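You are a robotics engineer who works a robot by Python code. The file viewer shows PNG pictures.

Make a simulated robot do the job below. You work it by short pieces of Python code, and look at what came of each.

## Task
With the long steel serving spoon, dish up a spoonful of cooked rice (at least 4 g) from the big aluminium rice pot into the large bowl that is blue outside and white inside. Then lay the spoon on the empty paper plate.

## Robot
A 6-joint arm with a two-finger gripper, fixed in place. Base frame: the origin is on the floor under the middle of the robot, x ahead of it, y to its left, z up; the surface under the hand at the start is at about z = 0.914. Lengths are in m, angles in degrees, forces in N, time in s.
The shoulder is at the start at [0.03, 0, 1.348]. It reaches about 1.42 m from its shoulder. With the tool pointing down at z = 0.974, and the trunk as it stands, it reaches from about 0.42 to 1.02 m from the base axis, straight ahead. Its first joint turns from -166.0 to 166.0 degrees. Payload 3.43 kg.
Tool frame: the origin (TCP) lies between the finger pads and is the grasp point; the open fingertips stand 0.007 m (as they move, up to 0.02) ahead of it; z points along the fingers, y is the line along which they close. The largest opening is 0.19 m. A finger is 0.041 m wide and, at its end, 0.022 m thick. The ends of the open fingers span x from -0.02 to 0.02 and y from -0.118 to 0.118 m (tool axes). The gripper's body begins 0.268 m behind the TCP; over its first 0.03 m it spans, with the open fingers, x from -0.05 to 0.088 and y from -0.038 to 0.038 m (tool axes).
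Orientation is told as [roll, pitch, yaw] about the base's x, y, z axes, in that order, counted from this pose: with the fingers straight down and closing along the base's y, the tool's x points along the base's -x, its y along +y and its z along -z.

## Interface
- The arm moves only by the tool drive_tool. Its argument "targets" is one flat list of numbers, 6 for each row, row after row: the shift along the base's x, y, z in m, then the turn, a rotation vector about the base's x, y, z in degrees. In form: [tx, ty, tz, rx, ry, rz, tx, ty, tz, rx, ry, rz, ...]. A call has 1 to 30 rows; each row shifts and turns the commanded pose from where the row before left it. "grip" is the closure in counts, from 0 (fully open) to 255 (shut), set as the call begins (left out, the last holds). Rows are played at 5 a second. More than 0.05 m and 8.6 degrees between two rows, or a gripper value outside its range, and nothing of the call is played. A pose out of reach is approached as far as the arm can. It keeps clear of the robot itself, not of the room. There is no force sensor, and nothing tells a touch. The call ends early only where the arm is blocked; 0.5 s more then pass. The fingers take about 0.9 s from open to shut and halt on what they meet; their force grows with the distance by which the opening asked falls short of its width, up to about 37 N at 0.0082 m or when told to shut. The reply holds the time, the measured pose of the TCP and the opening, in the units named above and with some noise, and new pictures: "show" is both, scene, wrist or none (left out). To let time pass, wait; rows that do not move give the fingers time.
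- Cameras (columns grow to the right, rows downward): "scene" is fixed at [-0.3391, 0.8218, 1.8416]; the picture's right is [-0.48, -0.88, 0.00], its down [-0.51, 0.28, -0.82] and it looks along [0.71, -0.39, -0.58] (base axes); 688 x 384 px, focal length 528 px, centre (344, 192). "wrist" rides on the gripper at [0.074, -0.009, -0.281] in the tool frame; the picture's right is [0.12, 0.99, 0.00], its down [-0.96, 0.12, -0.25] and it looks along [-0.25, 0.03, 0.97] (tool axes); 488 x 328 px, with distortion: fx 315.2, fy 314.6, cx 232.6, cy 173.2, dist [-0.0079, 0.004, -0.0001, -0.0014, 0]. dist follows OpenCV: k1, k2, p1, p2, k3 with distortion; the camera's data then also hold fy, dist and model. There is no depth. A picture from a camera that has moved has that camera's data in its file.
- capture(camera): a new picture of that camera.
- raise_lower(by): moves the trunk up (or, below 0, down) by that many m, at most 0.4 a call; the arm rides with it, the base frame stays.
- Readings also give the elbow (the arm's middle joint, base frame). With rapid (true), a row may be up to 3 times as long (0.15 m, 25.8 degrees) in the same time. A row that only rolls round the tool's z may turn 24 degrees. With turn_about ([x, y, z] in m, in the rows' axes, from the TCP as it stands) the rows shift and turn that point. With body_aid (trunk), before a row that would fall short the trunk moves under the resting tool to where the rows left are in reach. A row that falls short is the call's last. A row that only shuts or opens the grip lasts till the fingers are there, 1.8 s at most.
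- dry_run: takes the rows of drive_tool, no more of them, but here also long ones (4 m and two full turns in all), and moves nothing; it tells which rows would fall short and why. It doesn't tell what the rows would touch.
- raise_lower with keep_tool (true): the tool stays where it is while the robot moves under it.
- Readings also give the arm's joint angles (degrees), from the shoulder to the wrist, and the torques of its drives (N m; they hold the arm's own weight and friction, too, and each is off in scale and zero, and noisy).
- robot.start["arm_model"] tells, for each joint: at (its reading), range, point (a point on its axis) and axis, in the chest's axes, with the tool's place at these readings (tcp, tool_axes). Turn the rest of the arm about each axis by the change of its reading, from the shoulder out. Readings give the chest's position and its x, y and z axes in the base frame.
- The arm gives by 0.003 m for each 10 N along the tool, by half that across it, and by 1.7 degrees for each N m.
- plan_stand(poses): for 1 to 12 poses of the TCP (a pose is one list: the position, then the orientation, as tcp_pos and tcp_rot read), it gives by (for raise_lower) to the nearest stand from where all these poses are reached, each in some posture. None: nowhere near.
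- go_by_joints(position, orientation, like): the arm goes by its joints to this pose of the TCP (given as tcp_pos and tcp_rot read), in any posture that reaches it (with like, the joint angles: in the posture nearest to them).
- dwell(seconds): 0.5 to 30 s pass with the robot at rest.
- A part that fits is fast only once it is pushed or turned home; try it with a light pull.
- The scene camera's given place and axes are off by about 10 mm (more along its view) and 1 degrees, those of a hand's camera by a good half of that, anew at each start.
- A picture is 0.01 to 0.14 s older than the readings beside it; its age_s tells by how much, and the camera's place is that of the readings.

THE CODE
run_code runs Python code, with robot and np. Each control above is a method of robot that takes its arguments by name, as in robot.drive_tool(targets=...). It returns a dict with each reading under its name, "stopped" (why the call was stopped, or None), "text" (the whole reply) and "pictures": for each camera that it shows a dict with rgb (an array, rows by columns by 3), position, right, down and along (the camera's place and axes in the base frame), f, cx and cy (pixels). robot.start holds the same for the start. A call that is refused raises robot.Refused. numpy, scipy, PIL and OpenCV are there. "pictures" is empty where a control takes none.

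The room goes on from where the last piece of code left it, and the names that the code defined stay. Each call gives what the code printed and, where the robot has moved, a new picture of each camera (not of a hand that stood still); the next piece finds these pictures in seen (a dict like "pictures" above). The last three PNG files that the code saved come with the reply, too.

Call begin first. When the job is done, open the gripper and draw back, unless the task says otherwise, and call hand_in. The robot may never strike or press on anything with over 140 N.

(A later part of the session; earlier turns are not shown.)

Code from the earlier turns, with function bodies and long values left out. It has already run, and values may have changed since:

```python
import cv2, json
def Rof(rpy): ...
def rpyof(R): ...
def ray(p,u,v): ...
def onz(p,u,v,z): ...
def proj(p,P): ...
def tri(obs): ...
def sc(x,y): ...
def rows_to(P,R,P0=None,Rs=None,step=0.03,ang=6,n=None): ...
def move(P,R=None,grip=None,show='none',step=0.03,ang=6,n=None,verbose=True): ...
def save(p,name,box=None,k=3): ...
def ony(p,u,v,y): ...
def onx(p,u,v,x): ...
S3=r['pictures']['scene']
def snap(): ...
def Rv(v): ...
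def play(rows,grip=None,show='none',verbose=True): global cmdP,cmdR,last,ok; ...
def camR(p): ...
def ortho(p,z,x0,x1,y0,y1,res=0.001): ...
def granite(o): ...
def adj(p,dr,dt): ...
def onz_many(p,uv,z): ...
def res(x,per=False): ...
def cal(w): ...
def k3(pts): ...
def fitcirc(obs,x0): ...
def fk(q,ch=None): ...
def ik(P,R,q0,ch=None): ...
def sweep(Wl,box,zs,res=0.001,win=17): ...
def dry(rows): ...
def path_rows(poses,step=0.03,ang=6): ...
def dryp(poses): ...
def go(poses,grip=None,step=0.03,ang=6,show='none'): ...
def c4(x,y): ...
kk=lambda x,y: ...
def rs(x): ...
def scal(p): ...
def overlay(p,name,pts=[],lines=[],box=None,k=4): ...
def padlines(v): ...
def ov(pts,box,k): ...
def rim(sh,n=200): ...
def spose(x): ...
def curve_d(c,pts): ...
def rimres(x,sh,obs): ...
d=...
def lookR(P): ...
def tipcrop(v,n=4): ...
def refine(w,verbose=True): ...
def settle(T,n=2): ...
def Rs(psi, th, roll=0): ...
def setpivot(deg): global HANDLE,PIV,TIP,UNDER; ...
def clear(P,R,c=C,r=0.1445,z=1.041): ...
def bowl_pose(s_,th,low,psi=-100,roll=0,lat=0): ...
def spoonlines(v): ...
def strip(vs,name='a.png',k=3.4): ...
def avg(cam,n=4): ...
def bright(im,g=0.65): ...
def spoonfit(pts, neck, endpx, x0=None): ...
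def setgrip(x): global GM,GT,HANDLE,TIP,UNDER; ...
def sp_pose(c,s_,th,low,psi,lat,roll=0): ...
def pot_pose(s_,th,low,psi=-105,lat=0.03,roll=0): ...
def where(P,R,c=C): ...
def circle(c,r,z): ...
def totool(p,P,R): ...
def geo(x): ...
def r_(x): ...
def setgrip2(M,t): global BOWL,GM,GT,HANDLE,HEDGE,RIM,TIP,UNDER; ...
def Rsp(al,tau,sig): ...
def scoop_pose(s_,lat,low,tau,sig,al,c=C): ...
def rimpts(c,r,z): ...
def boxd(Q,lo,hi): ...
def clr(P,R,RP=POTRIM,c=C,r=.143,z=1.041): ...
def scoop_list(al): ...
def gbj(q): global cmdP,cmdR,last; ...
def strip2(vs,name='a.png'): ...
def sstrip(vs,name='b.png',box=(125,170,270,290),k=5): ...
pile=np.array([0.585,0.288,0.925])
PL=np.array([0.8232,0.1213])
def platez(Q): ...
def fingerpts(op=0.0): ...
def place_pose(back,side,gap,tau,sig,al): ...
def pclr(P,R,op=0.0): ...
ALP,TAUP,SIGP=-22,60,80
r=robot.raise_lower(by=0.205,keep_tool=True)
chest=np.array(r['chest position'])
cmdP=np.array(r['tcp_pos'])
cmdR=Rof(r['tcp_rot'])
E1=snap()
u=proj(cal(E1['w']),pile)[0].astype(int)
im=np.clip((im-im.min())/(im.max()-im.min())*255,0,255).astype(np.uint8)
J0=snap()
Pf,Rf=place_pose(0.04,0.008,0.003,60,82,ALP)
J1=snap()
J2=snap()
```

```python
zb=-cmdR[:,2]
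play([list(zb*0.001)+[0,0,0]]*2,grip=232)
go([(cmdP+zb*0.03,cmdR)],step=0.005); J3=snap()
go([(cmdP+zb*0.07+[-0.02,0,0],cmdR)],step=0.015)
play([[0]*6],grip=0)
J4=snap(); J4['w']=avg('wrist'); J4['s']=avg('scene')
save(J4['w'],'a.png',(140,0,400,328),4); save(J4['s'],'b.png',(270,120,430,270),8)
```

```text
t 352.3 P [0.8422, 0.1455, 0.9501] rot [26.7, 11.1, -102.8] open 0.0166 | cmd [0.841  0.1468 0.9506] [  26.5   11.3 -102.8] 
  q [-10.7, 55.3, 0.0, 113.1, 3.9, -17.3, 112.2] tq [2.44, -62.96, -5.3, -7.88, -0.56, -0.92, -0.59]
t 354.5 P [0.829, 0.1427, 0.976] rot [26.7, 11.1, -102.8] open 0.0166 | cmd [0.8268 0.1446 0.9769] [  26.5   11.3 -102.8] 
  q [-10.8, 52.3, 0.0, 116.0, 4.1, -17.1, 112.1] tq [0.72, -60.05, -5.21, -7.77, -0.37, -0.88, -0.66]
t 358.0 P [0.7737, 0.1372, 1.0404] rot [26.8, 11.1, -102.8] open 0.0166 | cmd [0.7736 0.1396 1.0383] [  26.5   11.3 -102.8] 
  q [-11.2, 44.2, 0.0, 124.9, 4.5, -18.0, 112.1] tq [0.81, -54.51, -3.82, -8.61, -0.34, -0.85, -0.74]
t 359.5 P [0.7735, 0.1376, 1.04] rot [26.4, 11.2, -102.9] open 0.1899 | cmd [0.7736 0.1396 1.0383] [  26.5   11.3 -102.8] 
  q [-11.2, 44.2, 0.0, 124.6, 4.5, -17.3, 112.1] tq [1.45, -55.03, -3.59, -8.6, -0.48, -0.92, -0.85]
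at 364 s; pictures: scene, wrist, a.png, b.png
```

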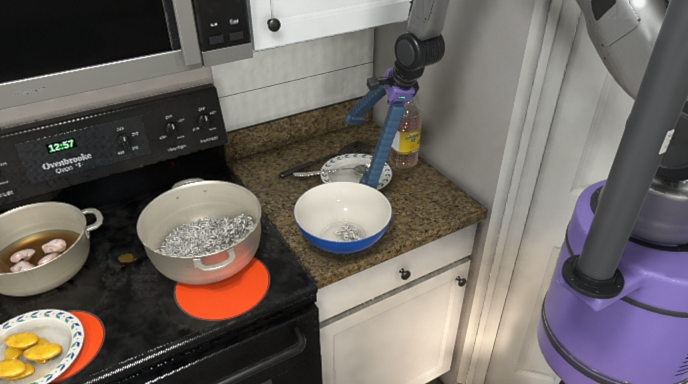

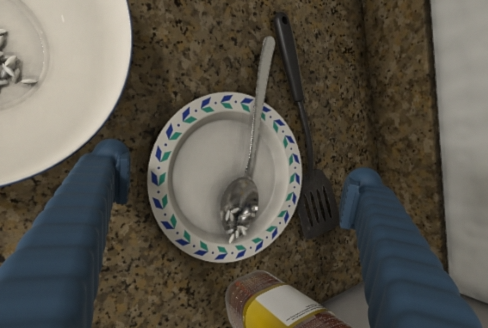

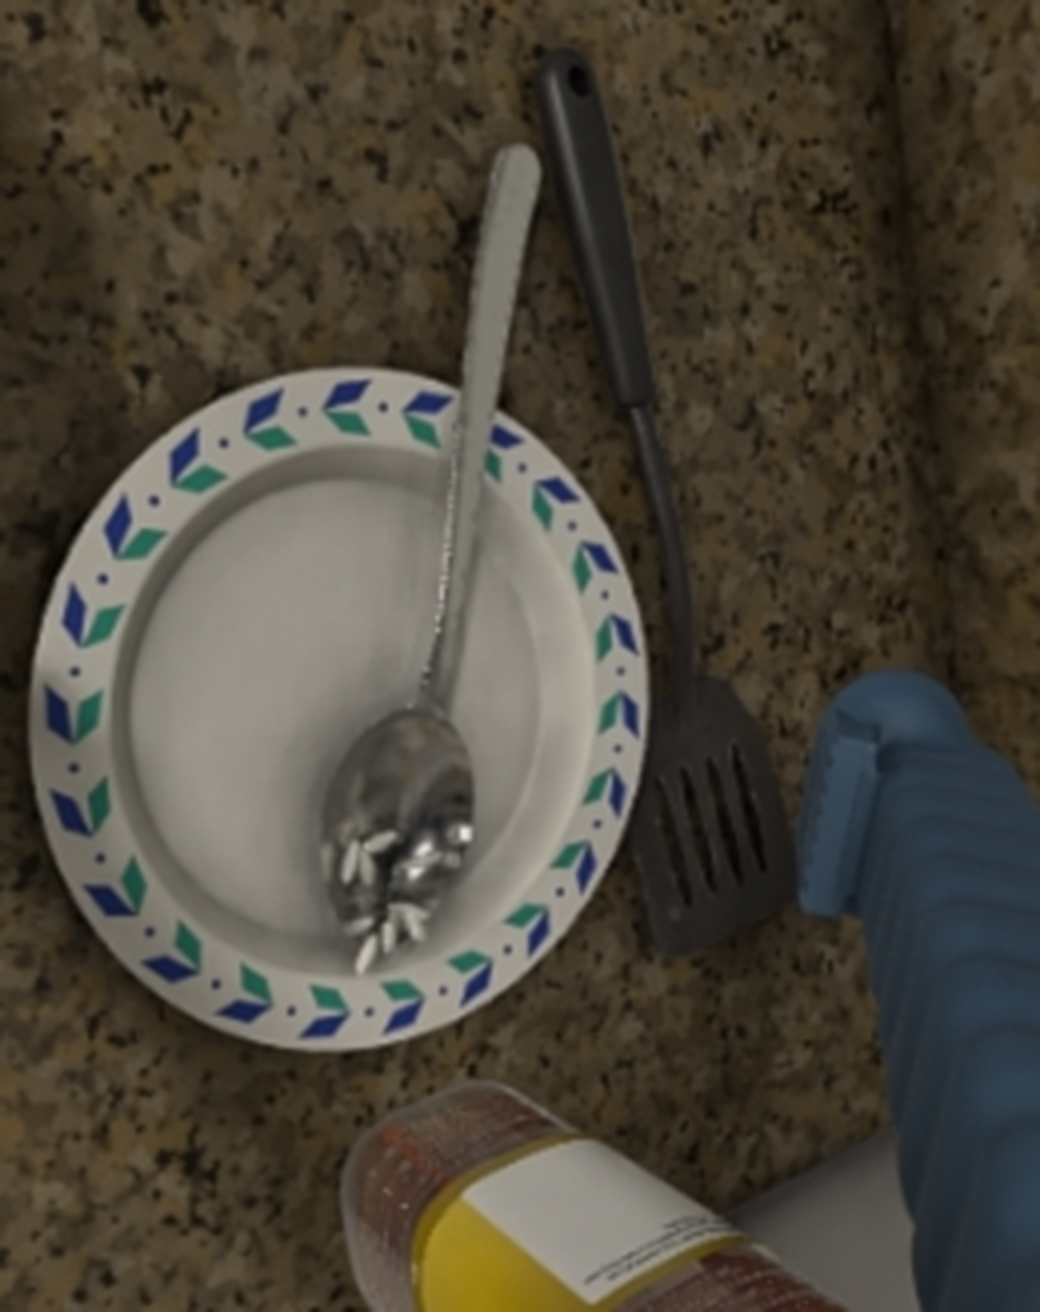

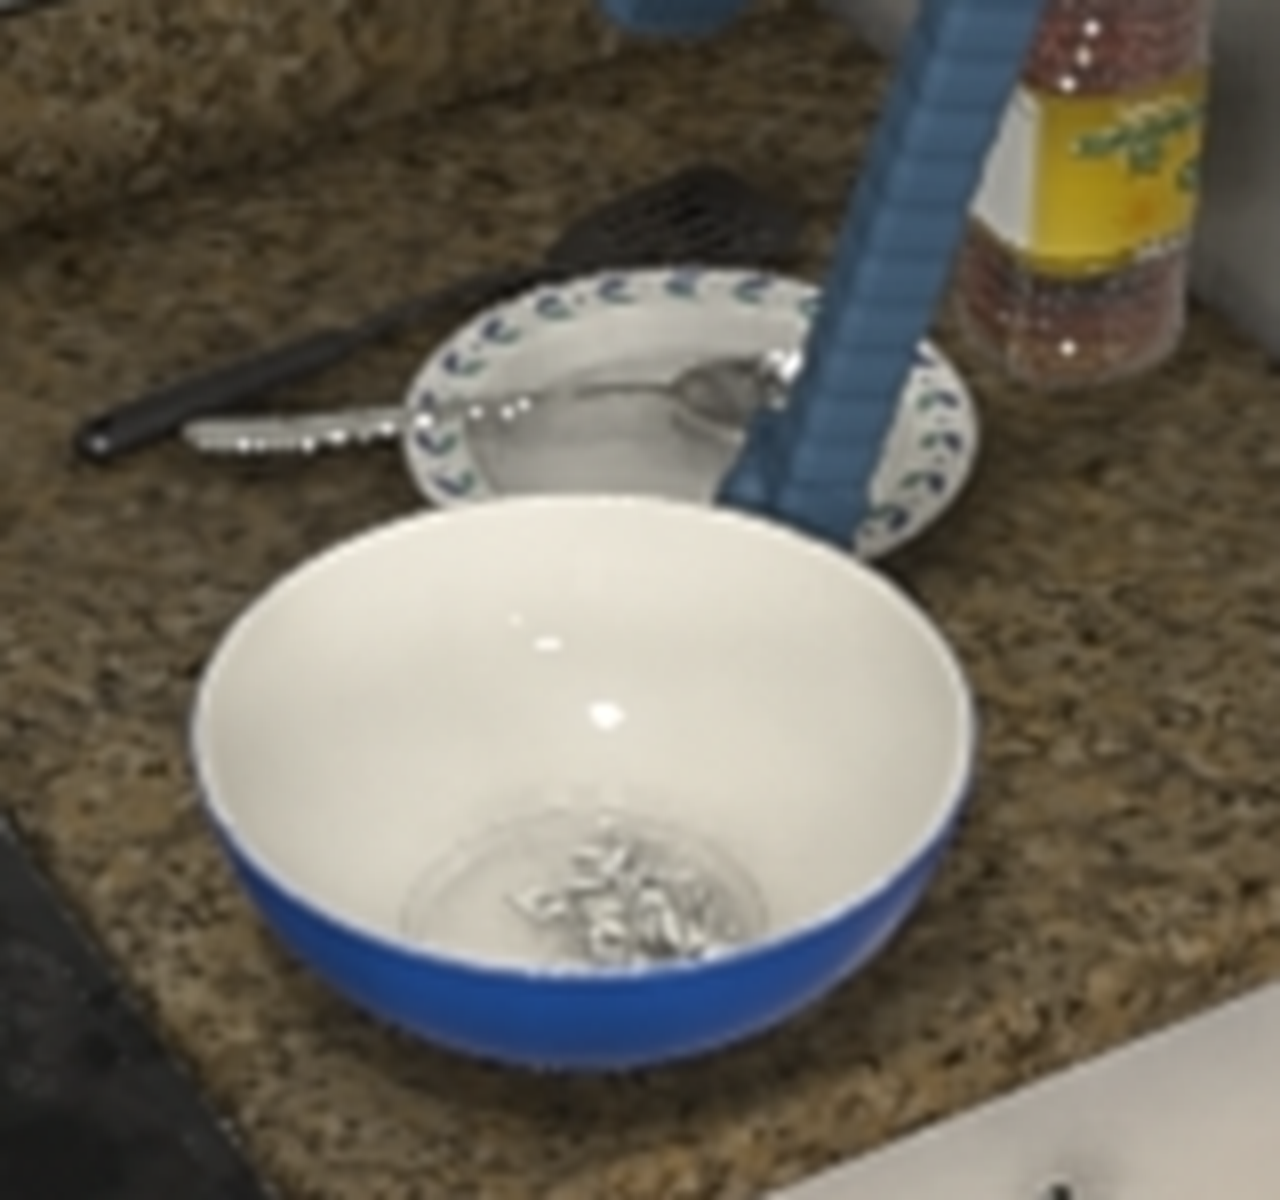

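```python
go([(cmdP+[-0.02,0,0.09],cmdR),(np.array([0.68,0.33,1.20]),Rv([0,0,35])@cmdR)],step=0.02,ang=4)
robot.dwell(seconds=2)
Z1=snap(); Z1['w']=avg('wrist'); Z1['s']=avg('scene',6)
save(bright(Z1['w']['rgb'],0.8),'a.png',k=3); save(bright(Z1['s']['rgb'][130:340,80:500],0.8),'b.png',k=3.7)
d=np.abs(cv2.GaussianBlur(Z1['s']['rgb'].astype(float),(0,0),0.8)-cv2.GaussianBlur(S3['rgb'].astype(float),(0,0),0.8)).max(2)
save(np.clip(d[60:384,0:520]*3,0,255).astype(np.uint8),'c.png',k=2.8)
```

```text
DEVIATION 0.011661903789690536 1.9178516914027932 None time: 370.3
tcp_pos: [0.6828, 0.3204, 1.194]
tcp_rot: [27.4, 10.9, -69.3]
opening: 0.1899
joint angles: [-20.7, 27.6, 0.0, 126.6, -77.9, -9.9, 172.8]
joint torques: [2.82, -43.37, -4.88, -10.83, -0.09, -0.39, -0.92]
elbow: [0.3155, 0.106, 1.9252]
out of reach, approached as far as the arm can: row 16 (row 16: joint 6 at its end (1 is at the shoulder); short by 0.011 m and 2.0 degrees)
joints allow a turn about the tool's z of: [0.0, -350.0]
trunk travel left (down, up): [-0.42, 0.02]
chest position: [0.0006, -0.0002, 1.4387]
chest axes: [[1.0, 0.0, -0.0006], [0.0, 1.0, -0.0004], [0.0006, 0.0004, 1.0]]
Traceback (most recent call last):
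  File "code72", line 2, in <module>
    go([(cmdP+[-0.02,0,0.09],cmdR),(np.array([0.68,0.33,1.20]),Rv([0,0,35])@cmdR)],step=0.02,ang=4)
    ~~^^^^^^^^^^^^^^^^^^^^^^^^^^^^^^^^^^^^^^^^^^^^^^^^^^^^^^^^^^^^^^^^^^^^^^^^^^^^^^^^^^^^^^^^^^^^^
  File "code16", line 8, in go
    return play(rows,grip,show)
  File "code7", line 17, in play
    raise RuntimeError('move fell short')
RuntimeError: move fell short
at 370 s; pictures: scene, wrist
```

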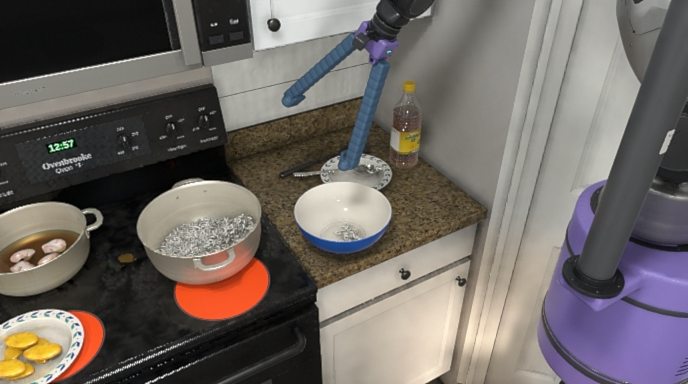

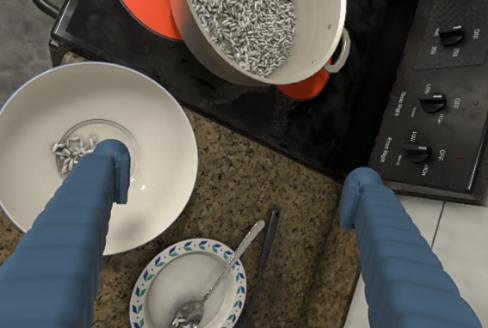

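```python
go([(cmdP+[0,0,0.03],cmdR@Rv([0,0,-15]))],step=0.01,ang=3)
robot.dwell(seconds=2)
Z1=snap(); Z1['w']=avg('wrist'); Z1['s']=avg('scene',6)
save(bright(Z1['w']['rgb'],0.8),'a.png',k=3); save(bright(Z1['s']['rgb'][130:340,80:500],0.8),'b.png',k=3.7)
d=np.abs(cv2.GaussianBlur(Z1['s']['rgb'].astype(float),(0,0),0.8)-cv2.GaussianBlur(S3['rgb'].astype(float),(0,0),0.8)).max(2)
save(np.clip(d[60:384,0:520]*3,0,255).astype(np.uint8),'c.png',k=2.8)
```

```text
t 375.3 P [0.6825, 0.3186, 1.2221] rot [29.5, 3.9, -55.9] open 0.1899 | cmd [0.6828 0.3204 1.224 ] [ 29.1   3.8 -56. ] 
  q [-20.4, 24.9, 0.0, 126.2, -93.7, -10.1, 173.6] tq [0.56, -43.96, -3.7, -10.9, -0.35, -0.35, -0.6]
at 382 s; pictures: scene, wrist, a.png, b.png, c.png
```

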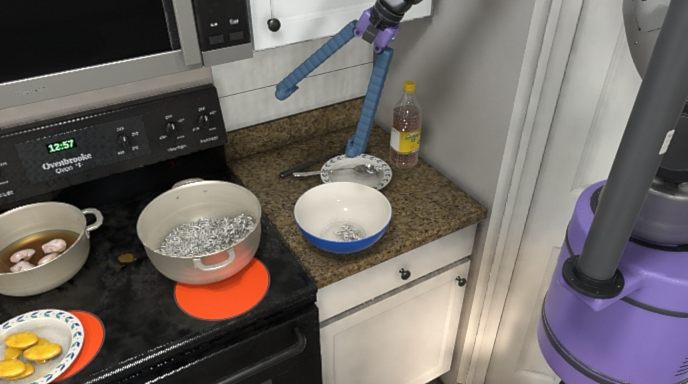

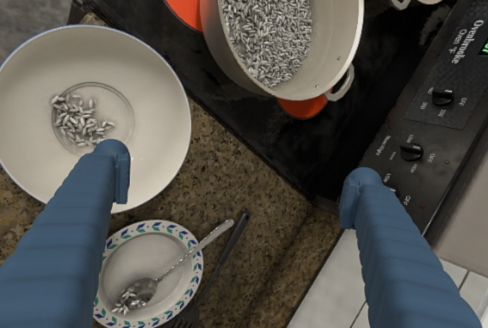

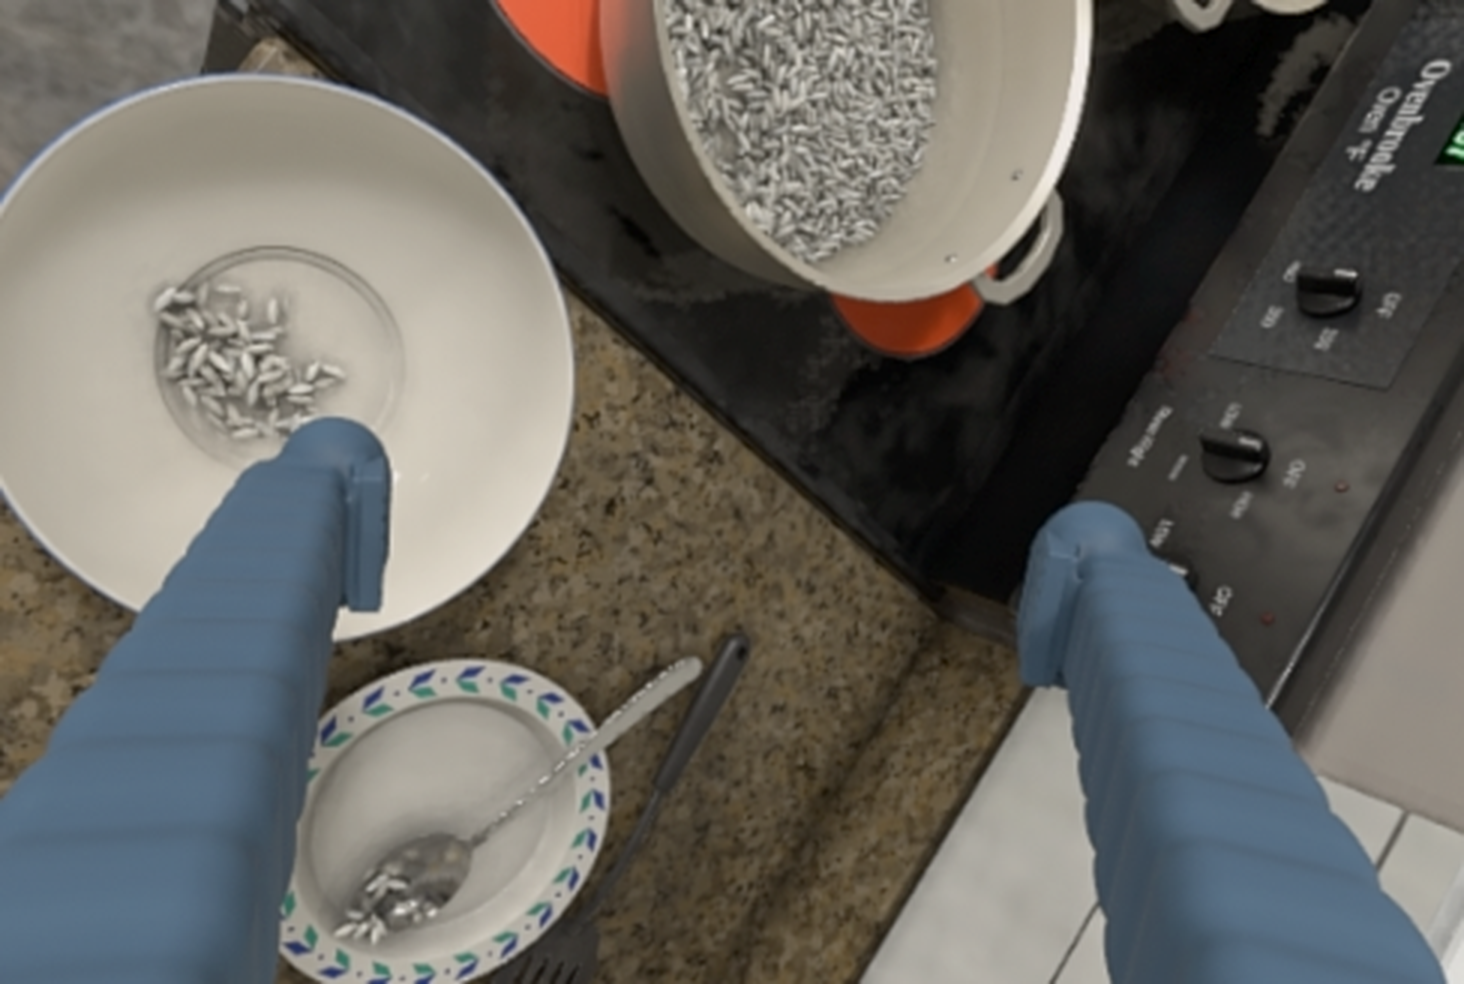

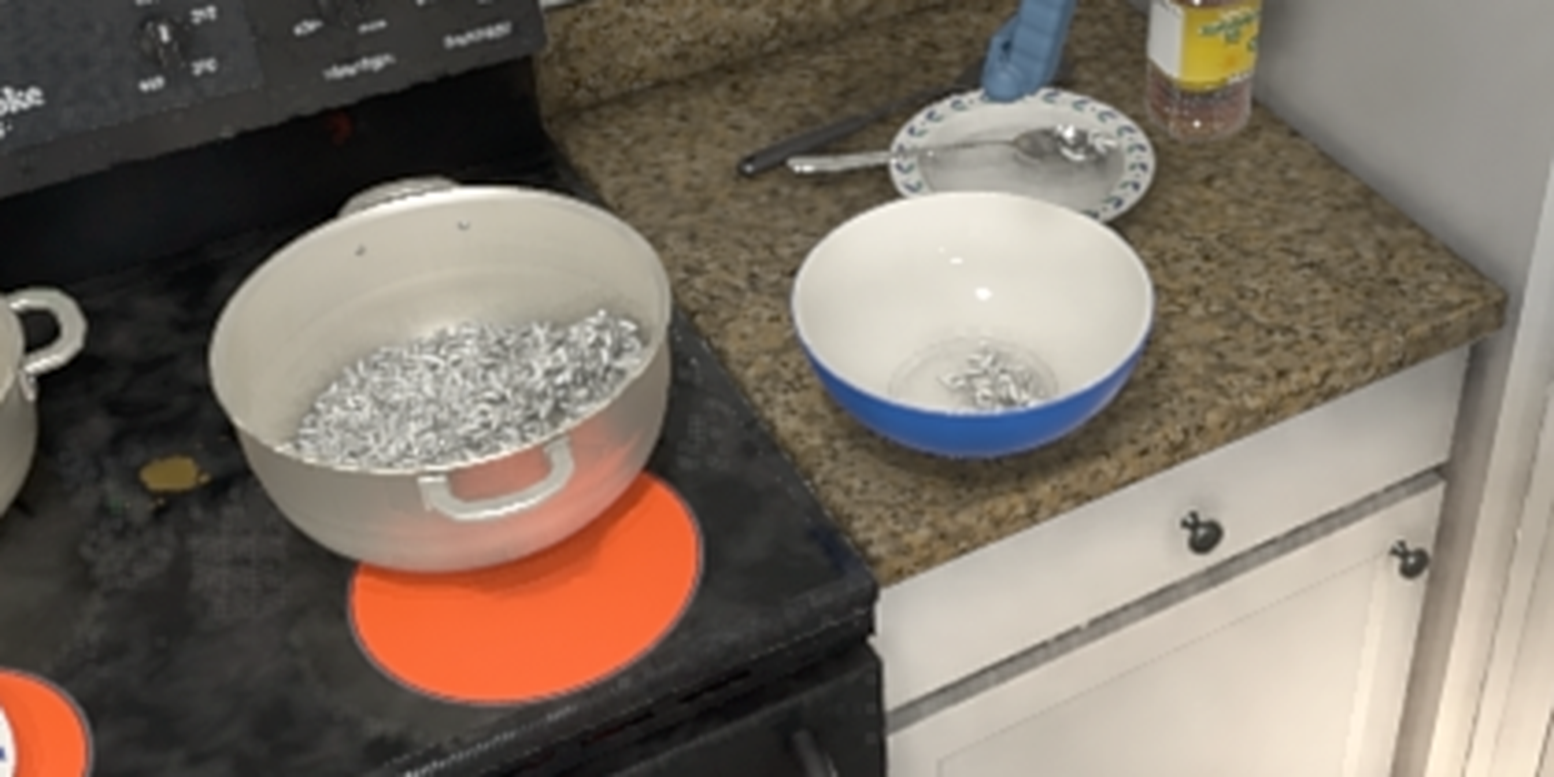

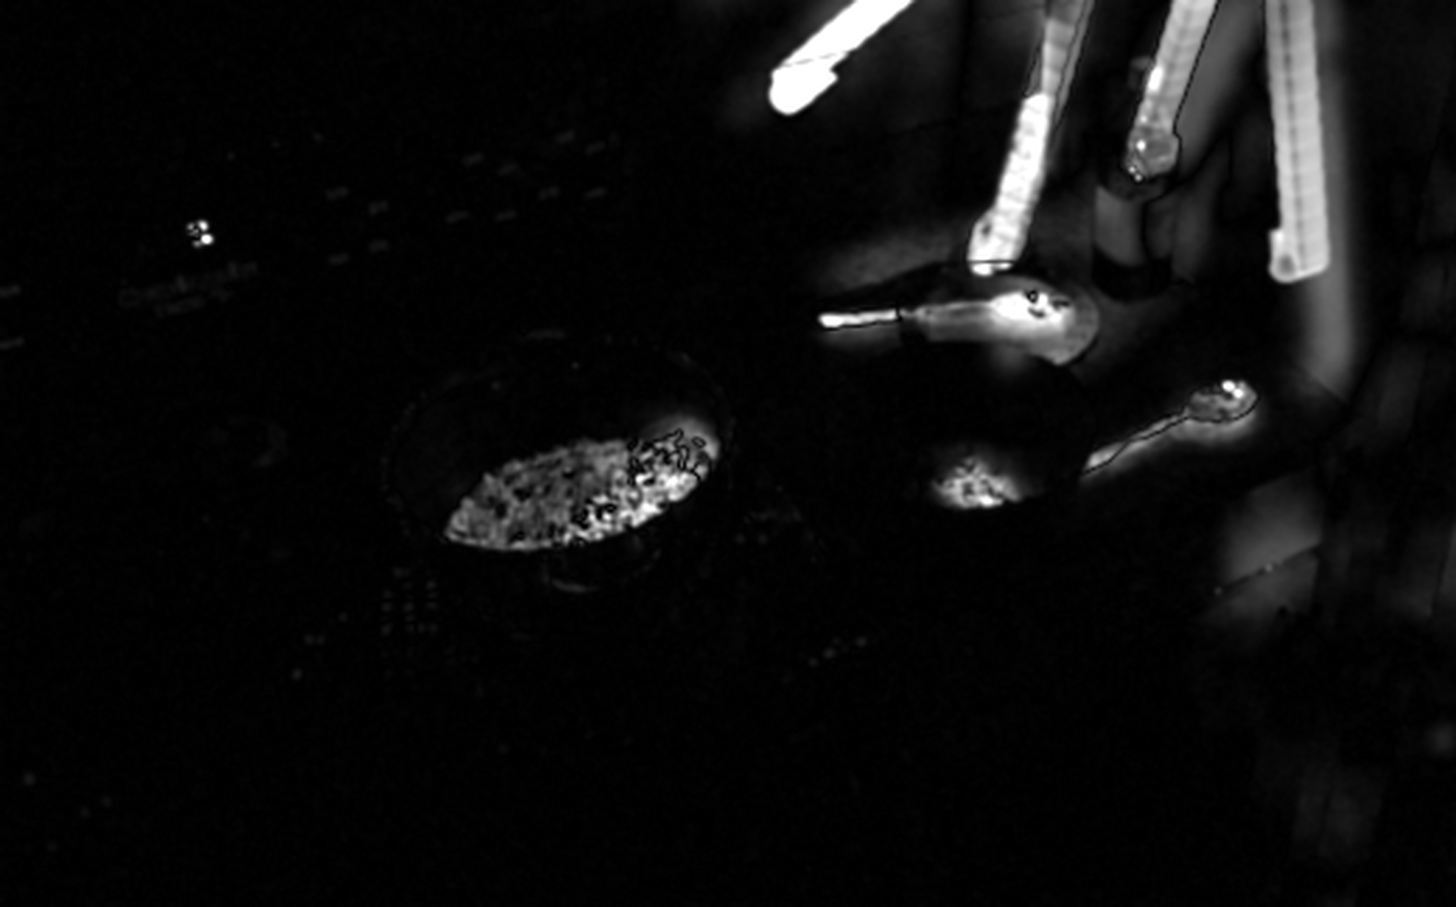

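Request:
hand_in()

```text
Handed in.
```

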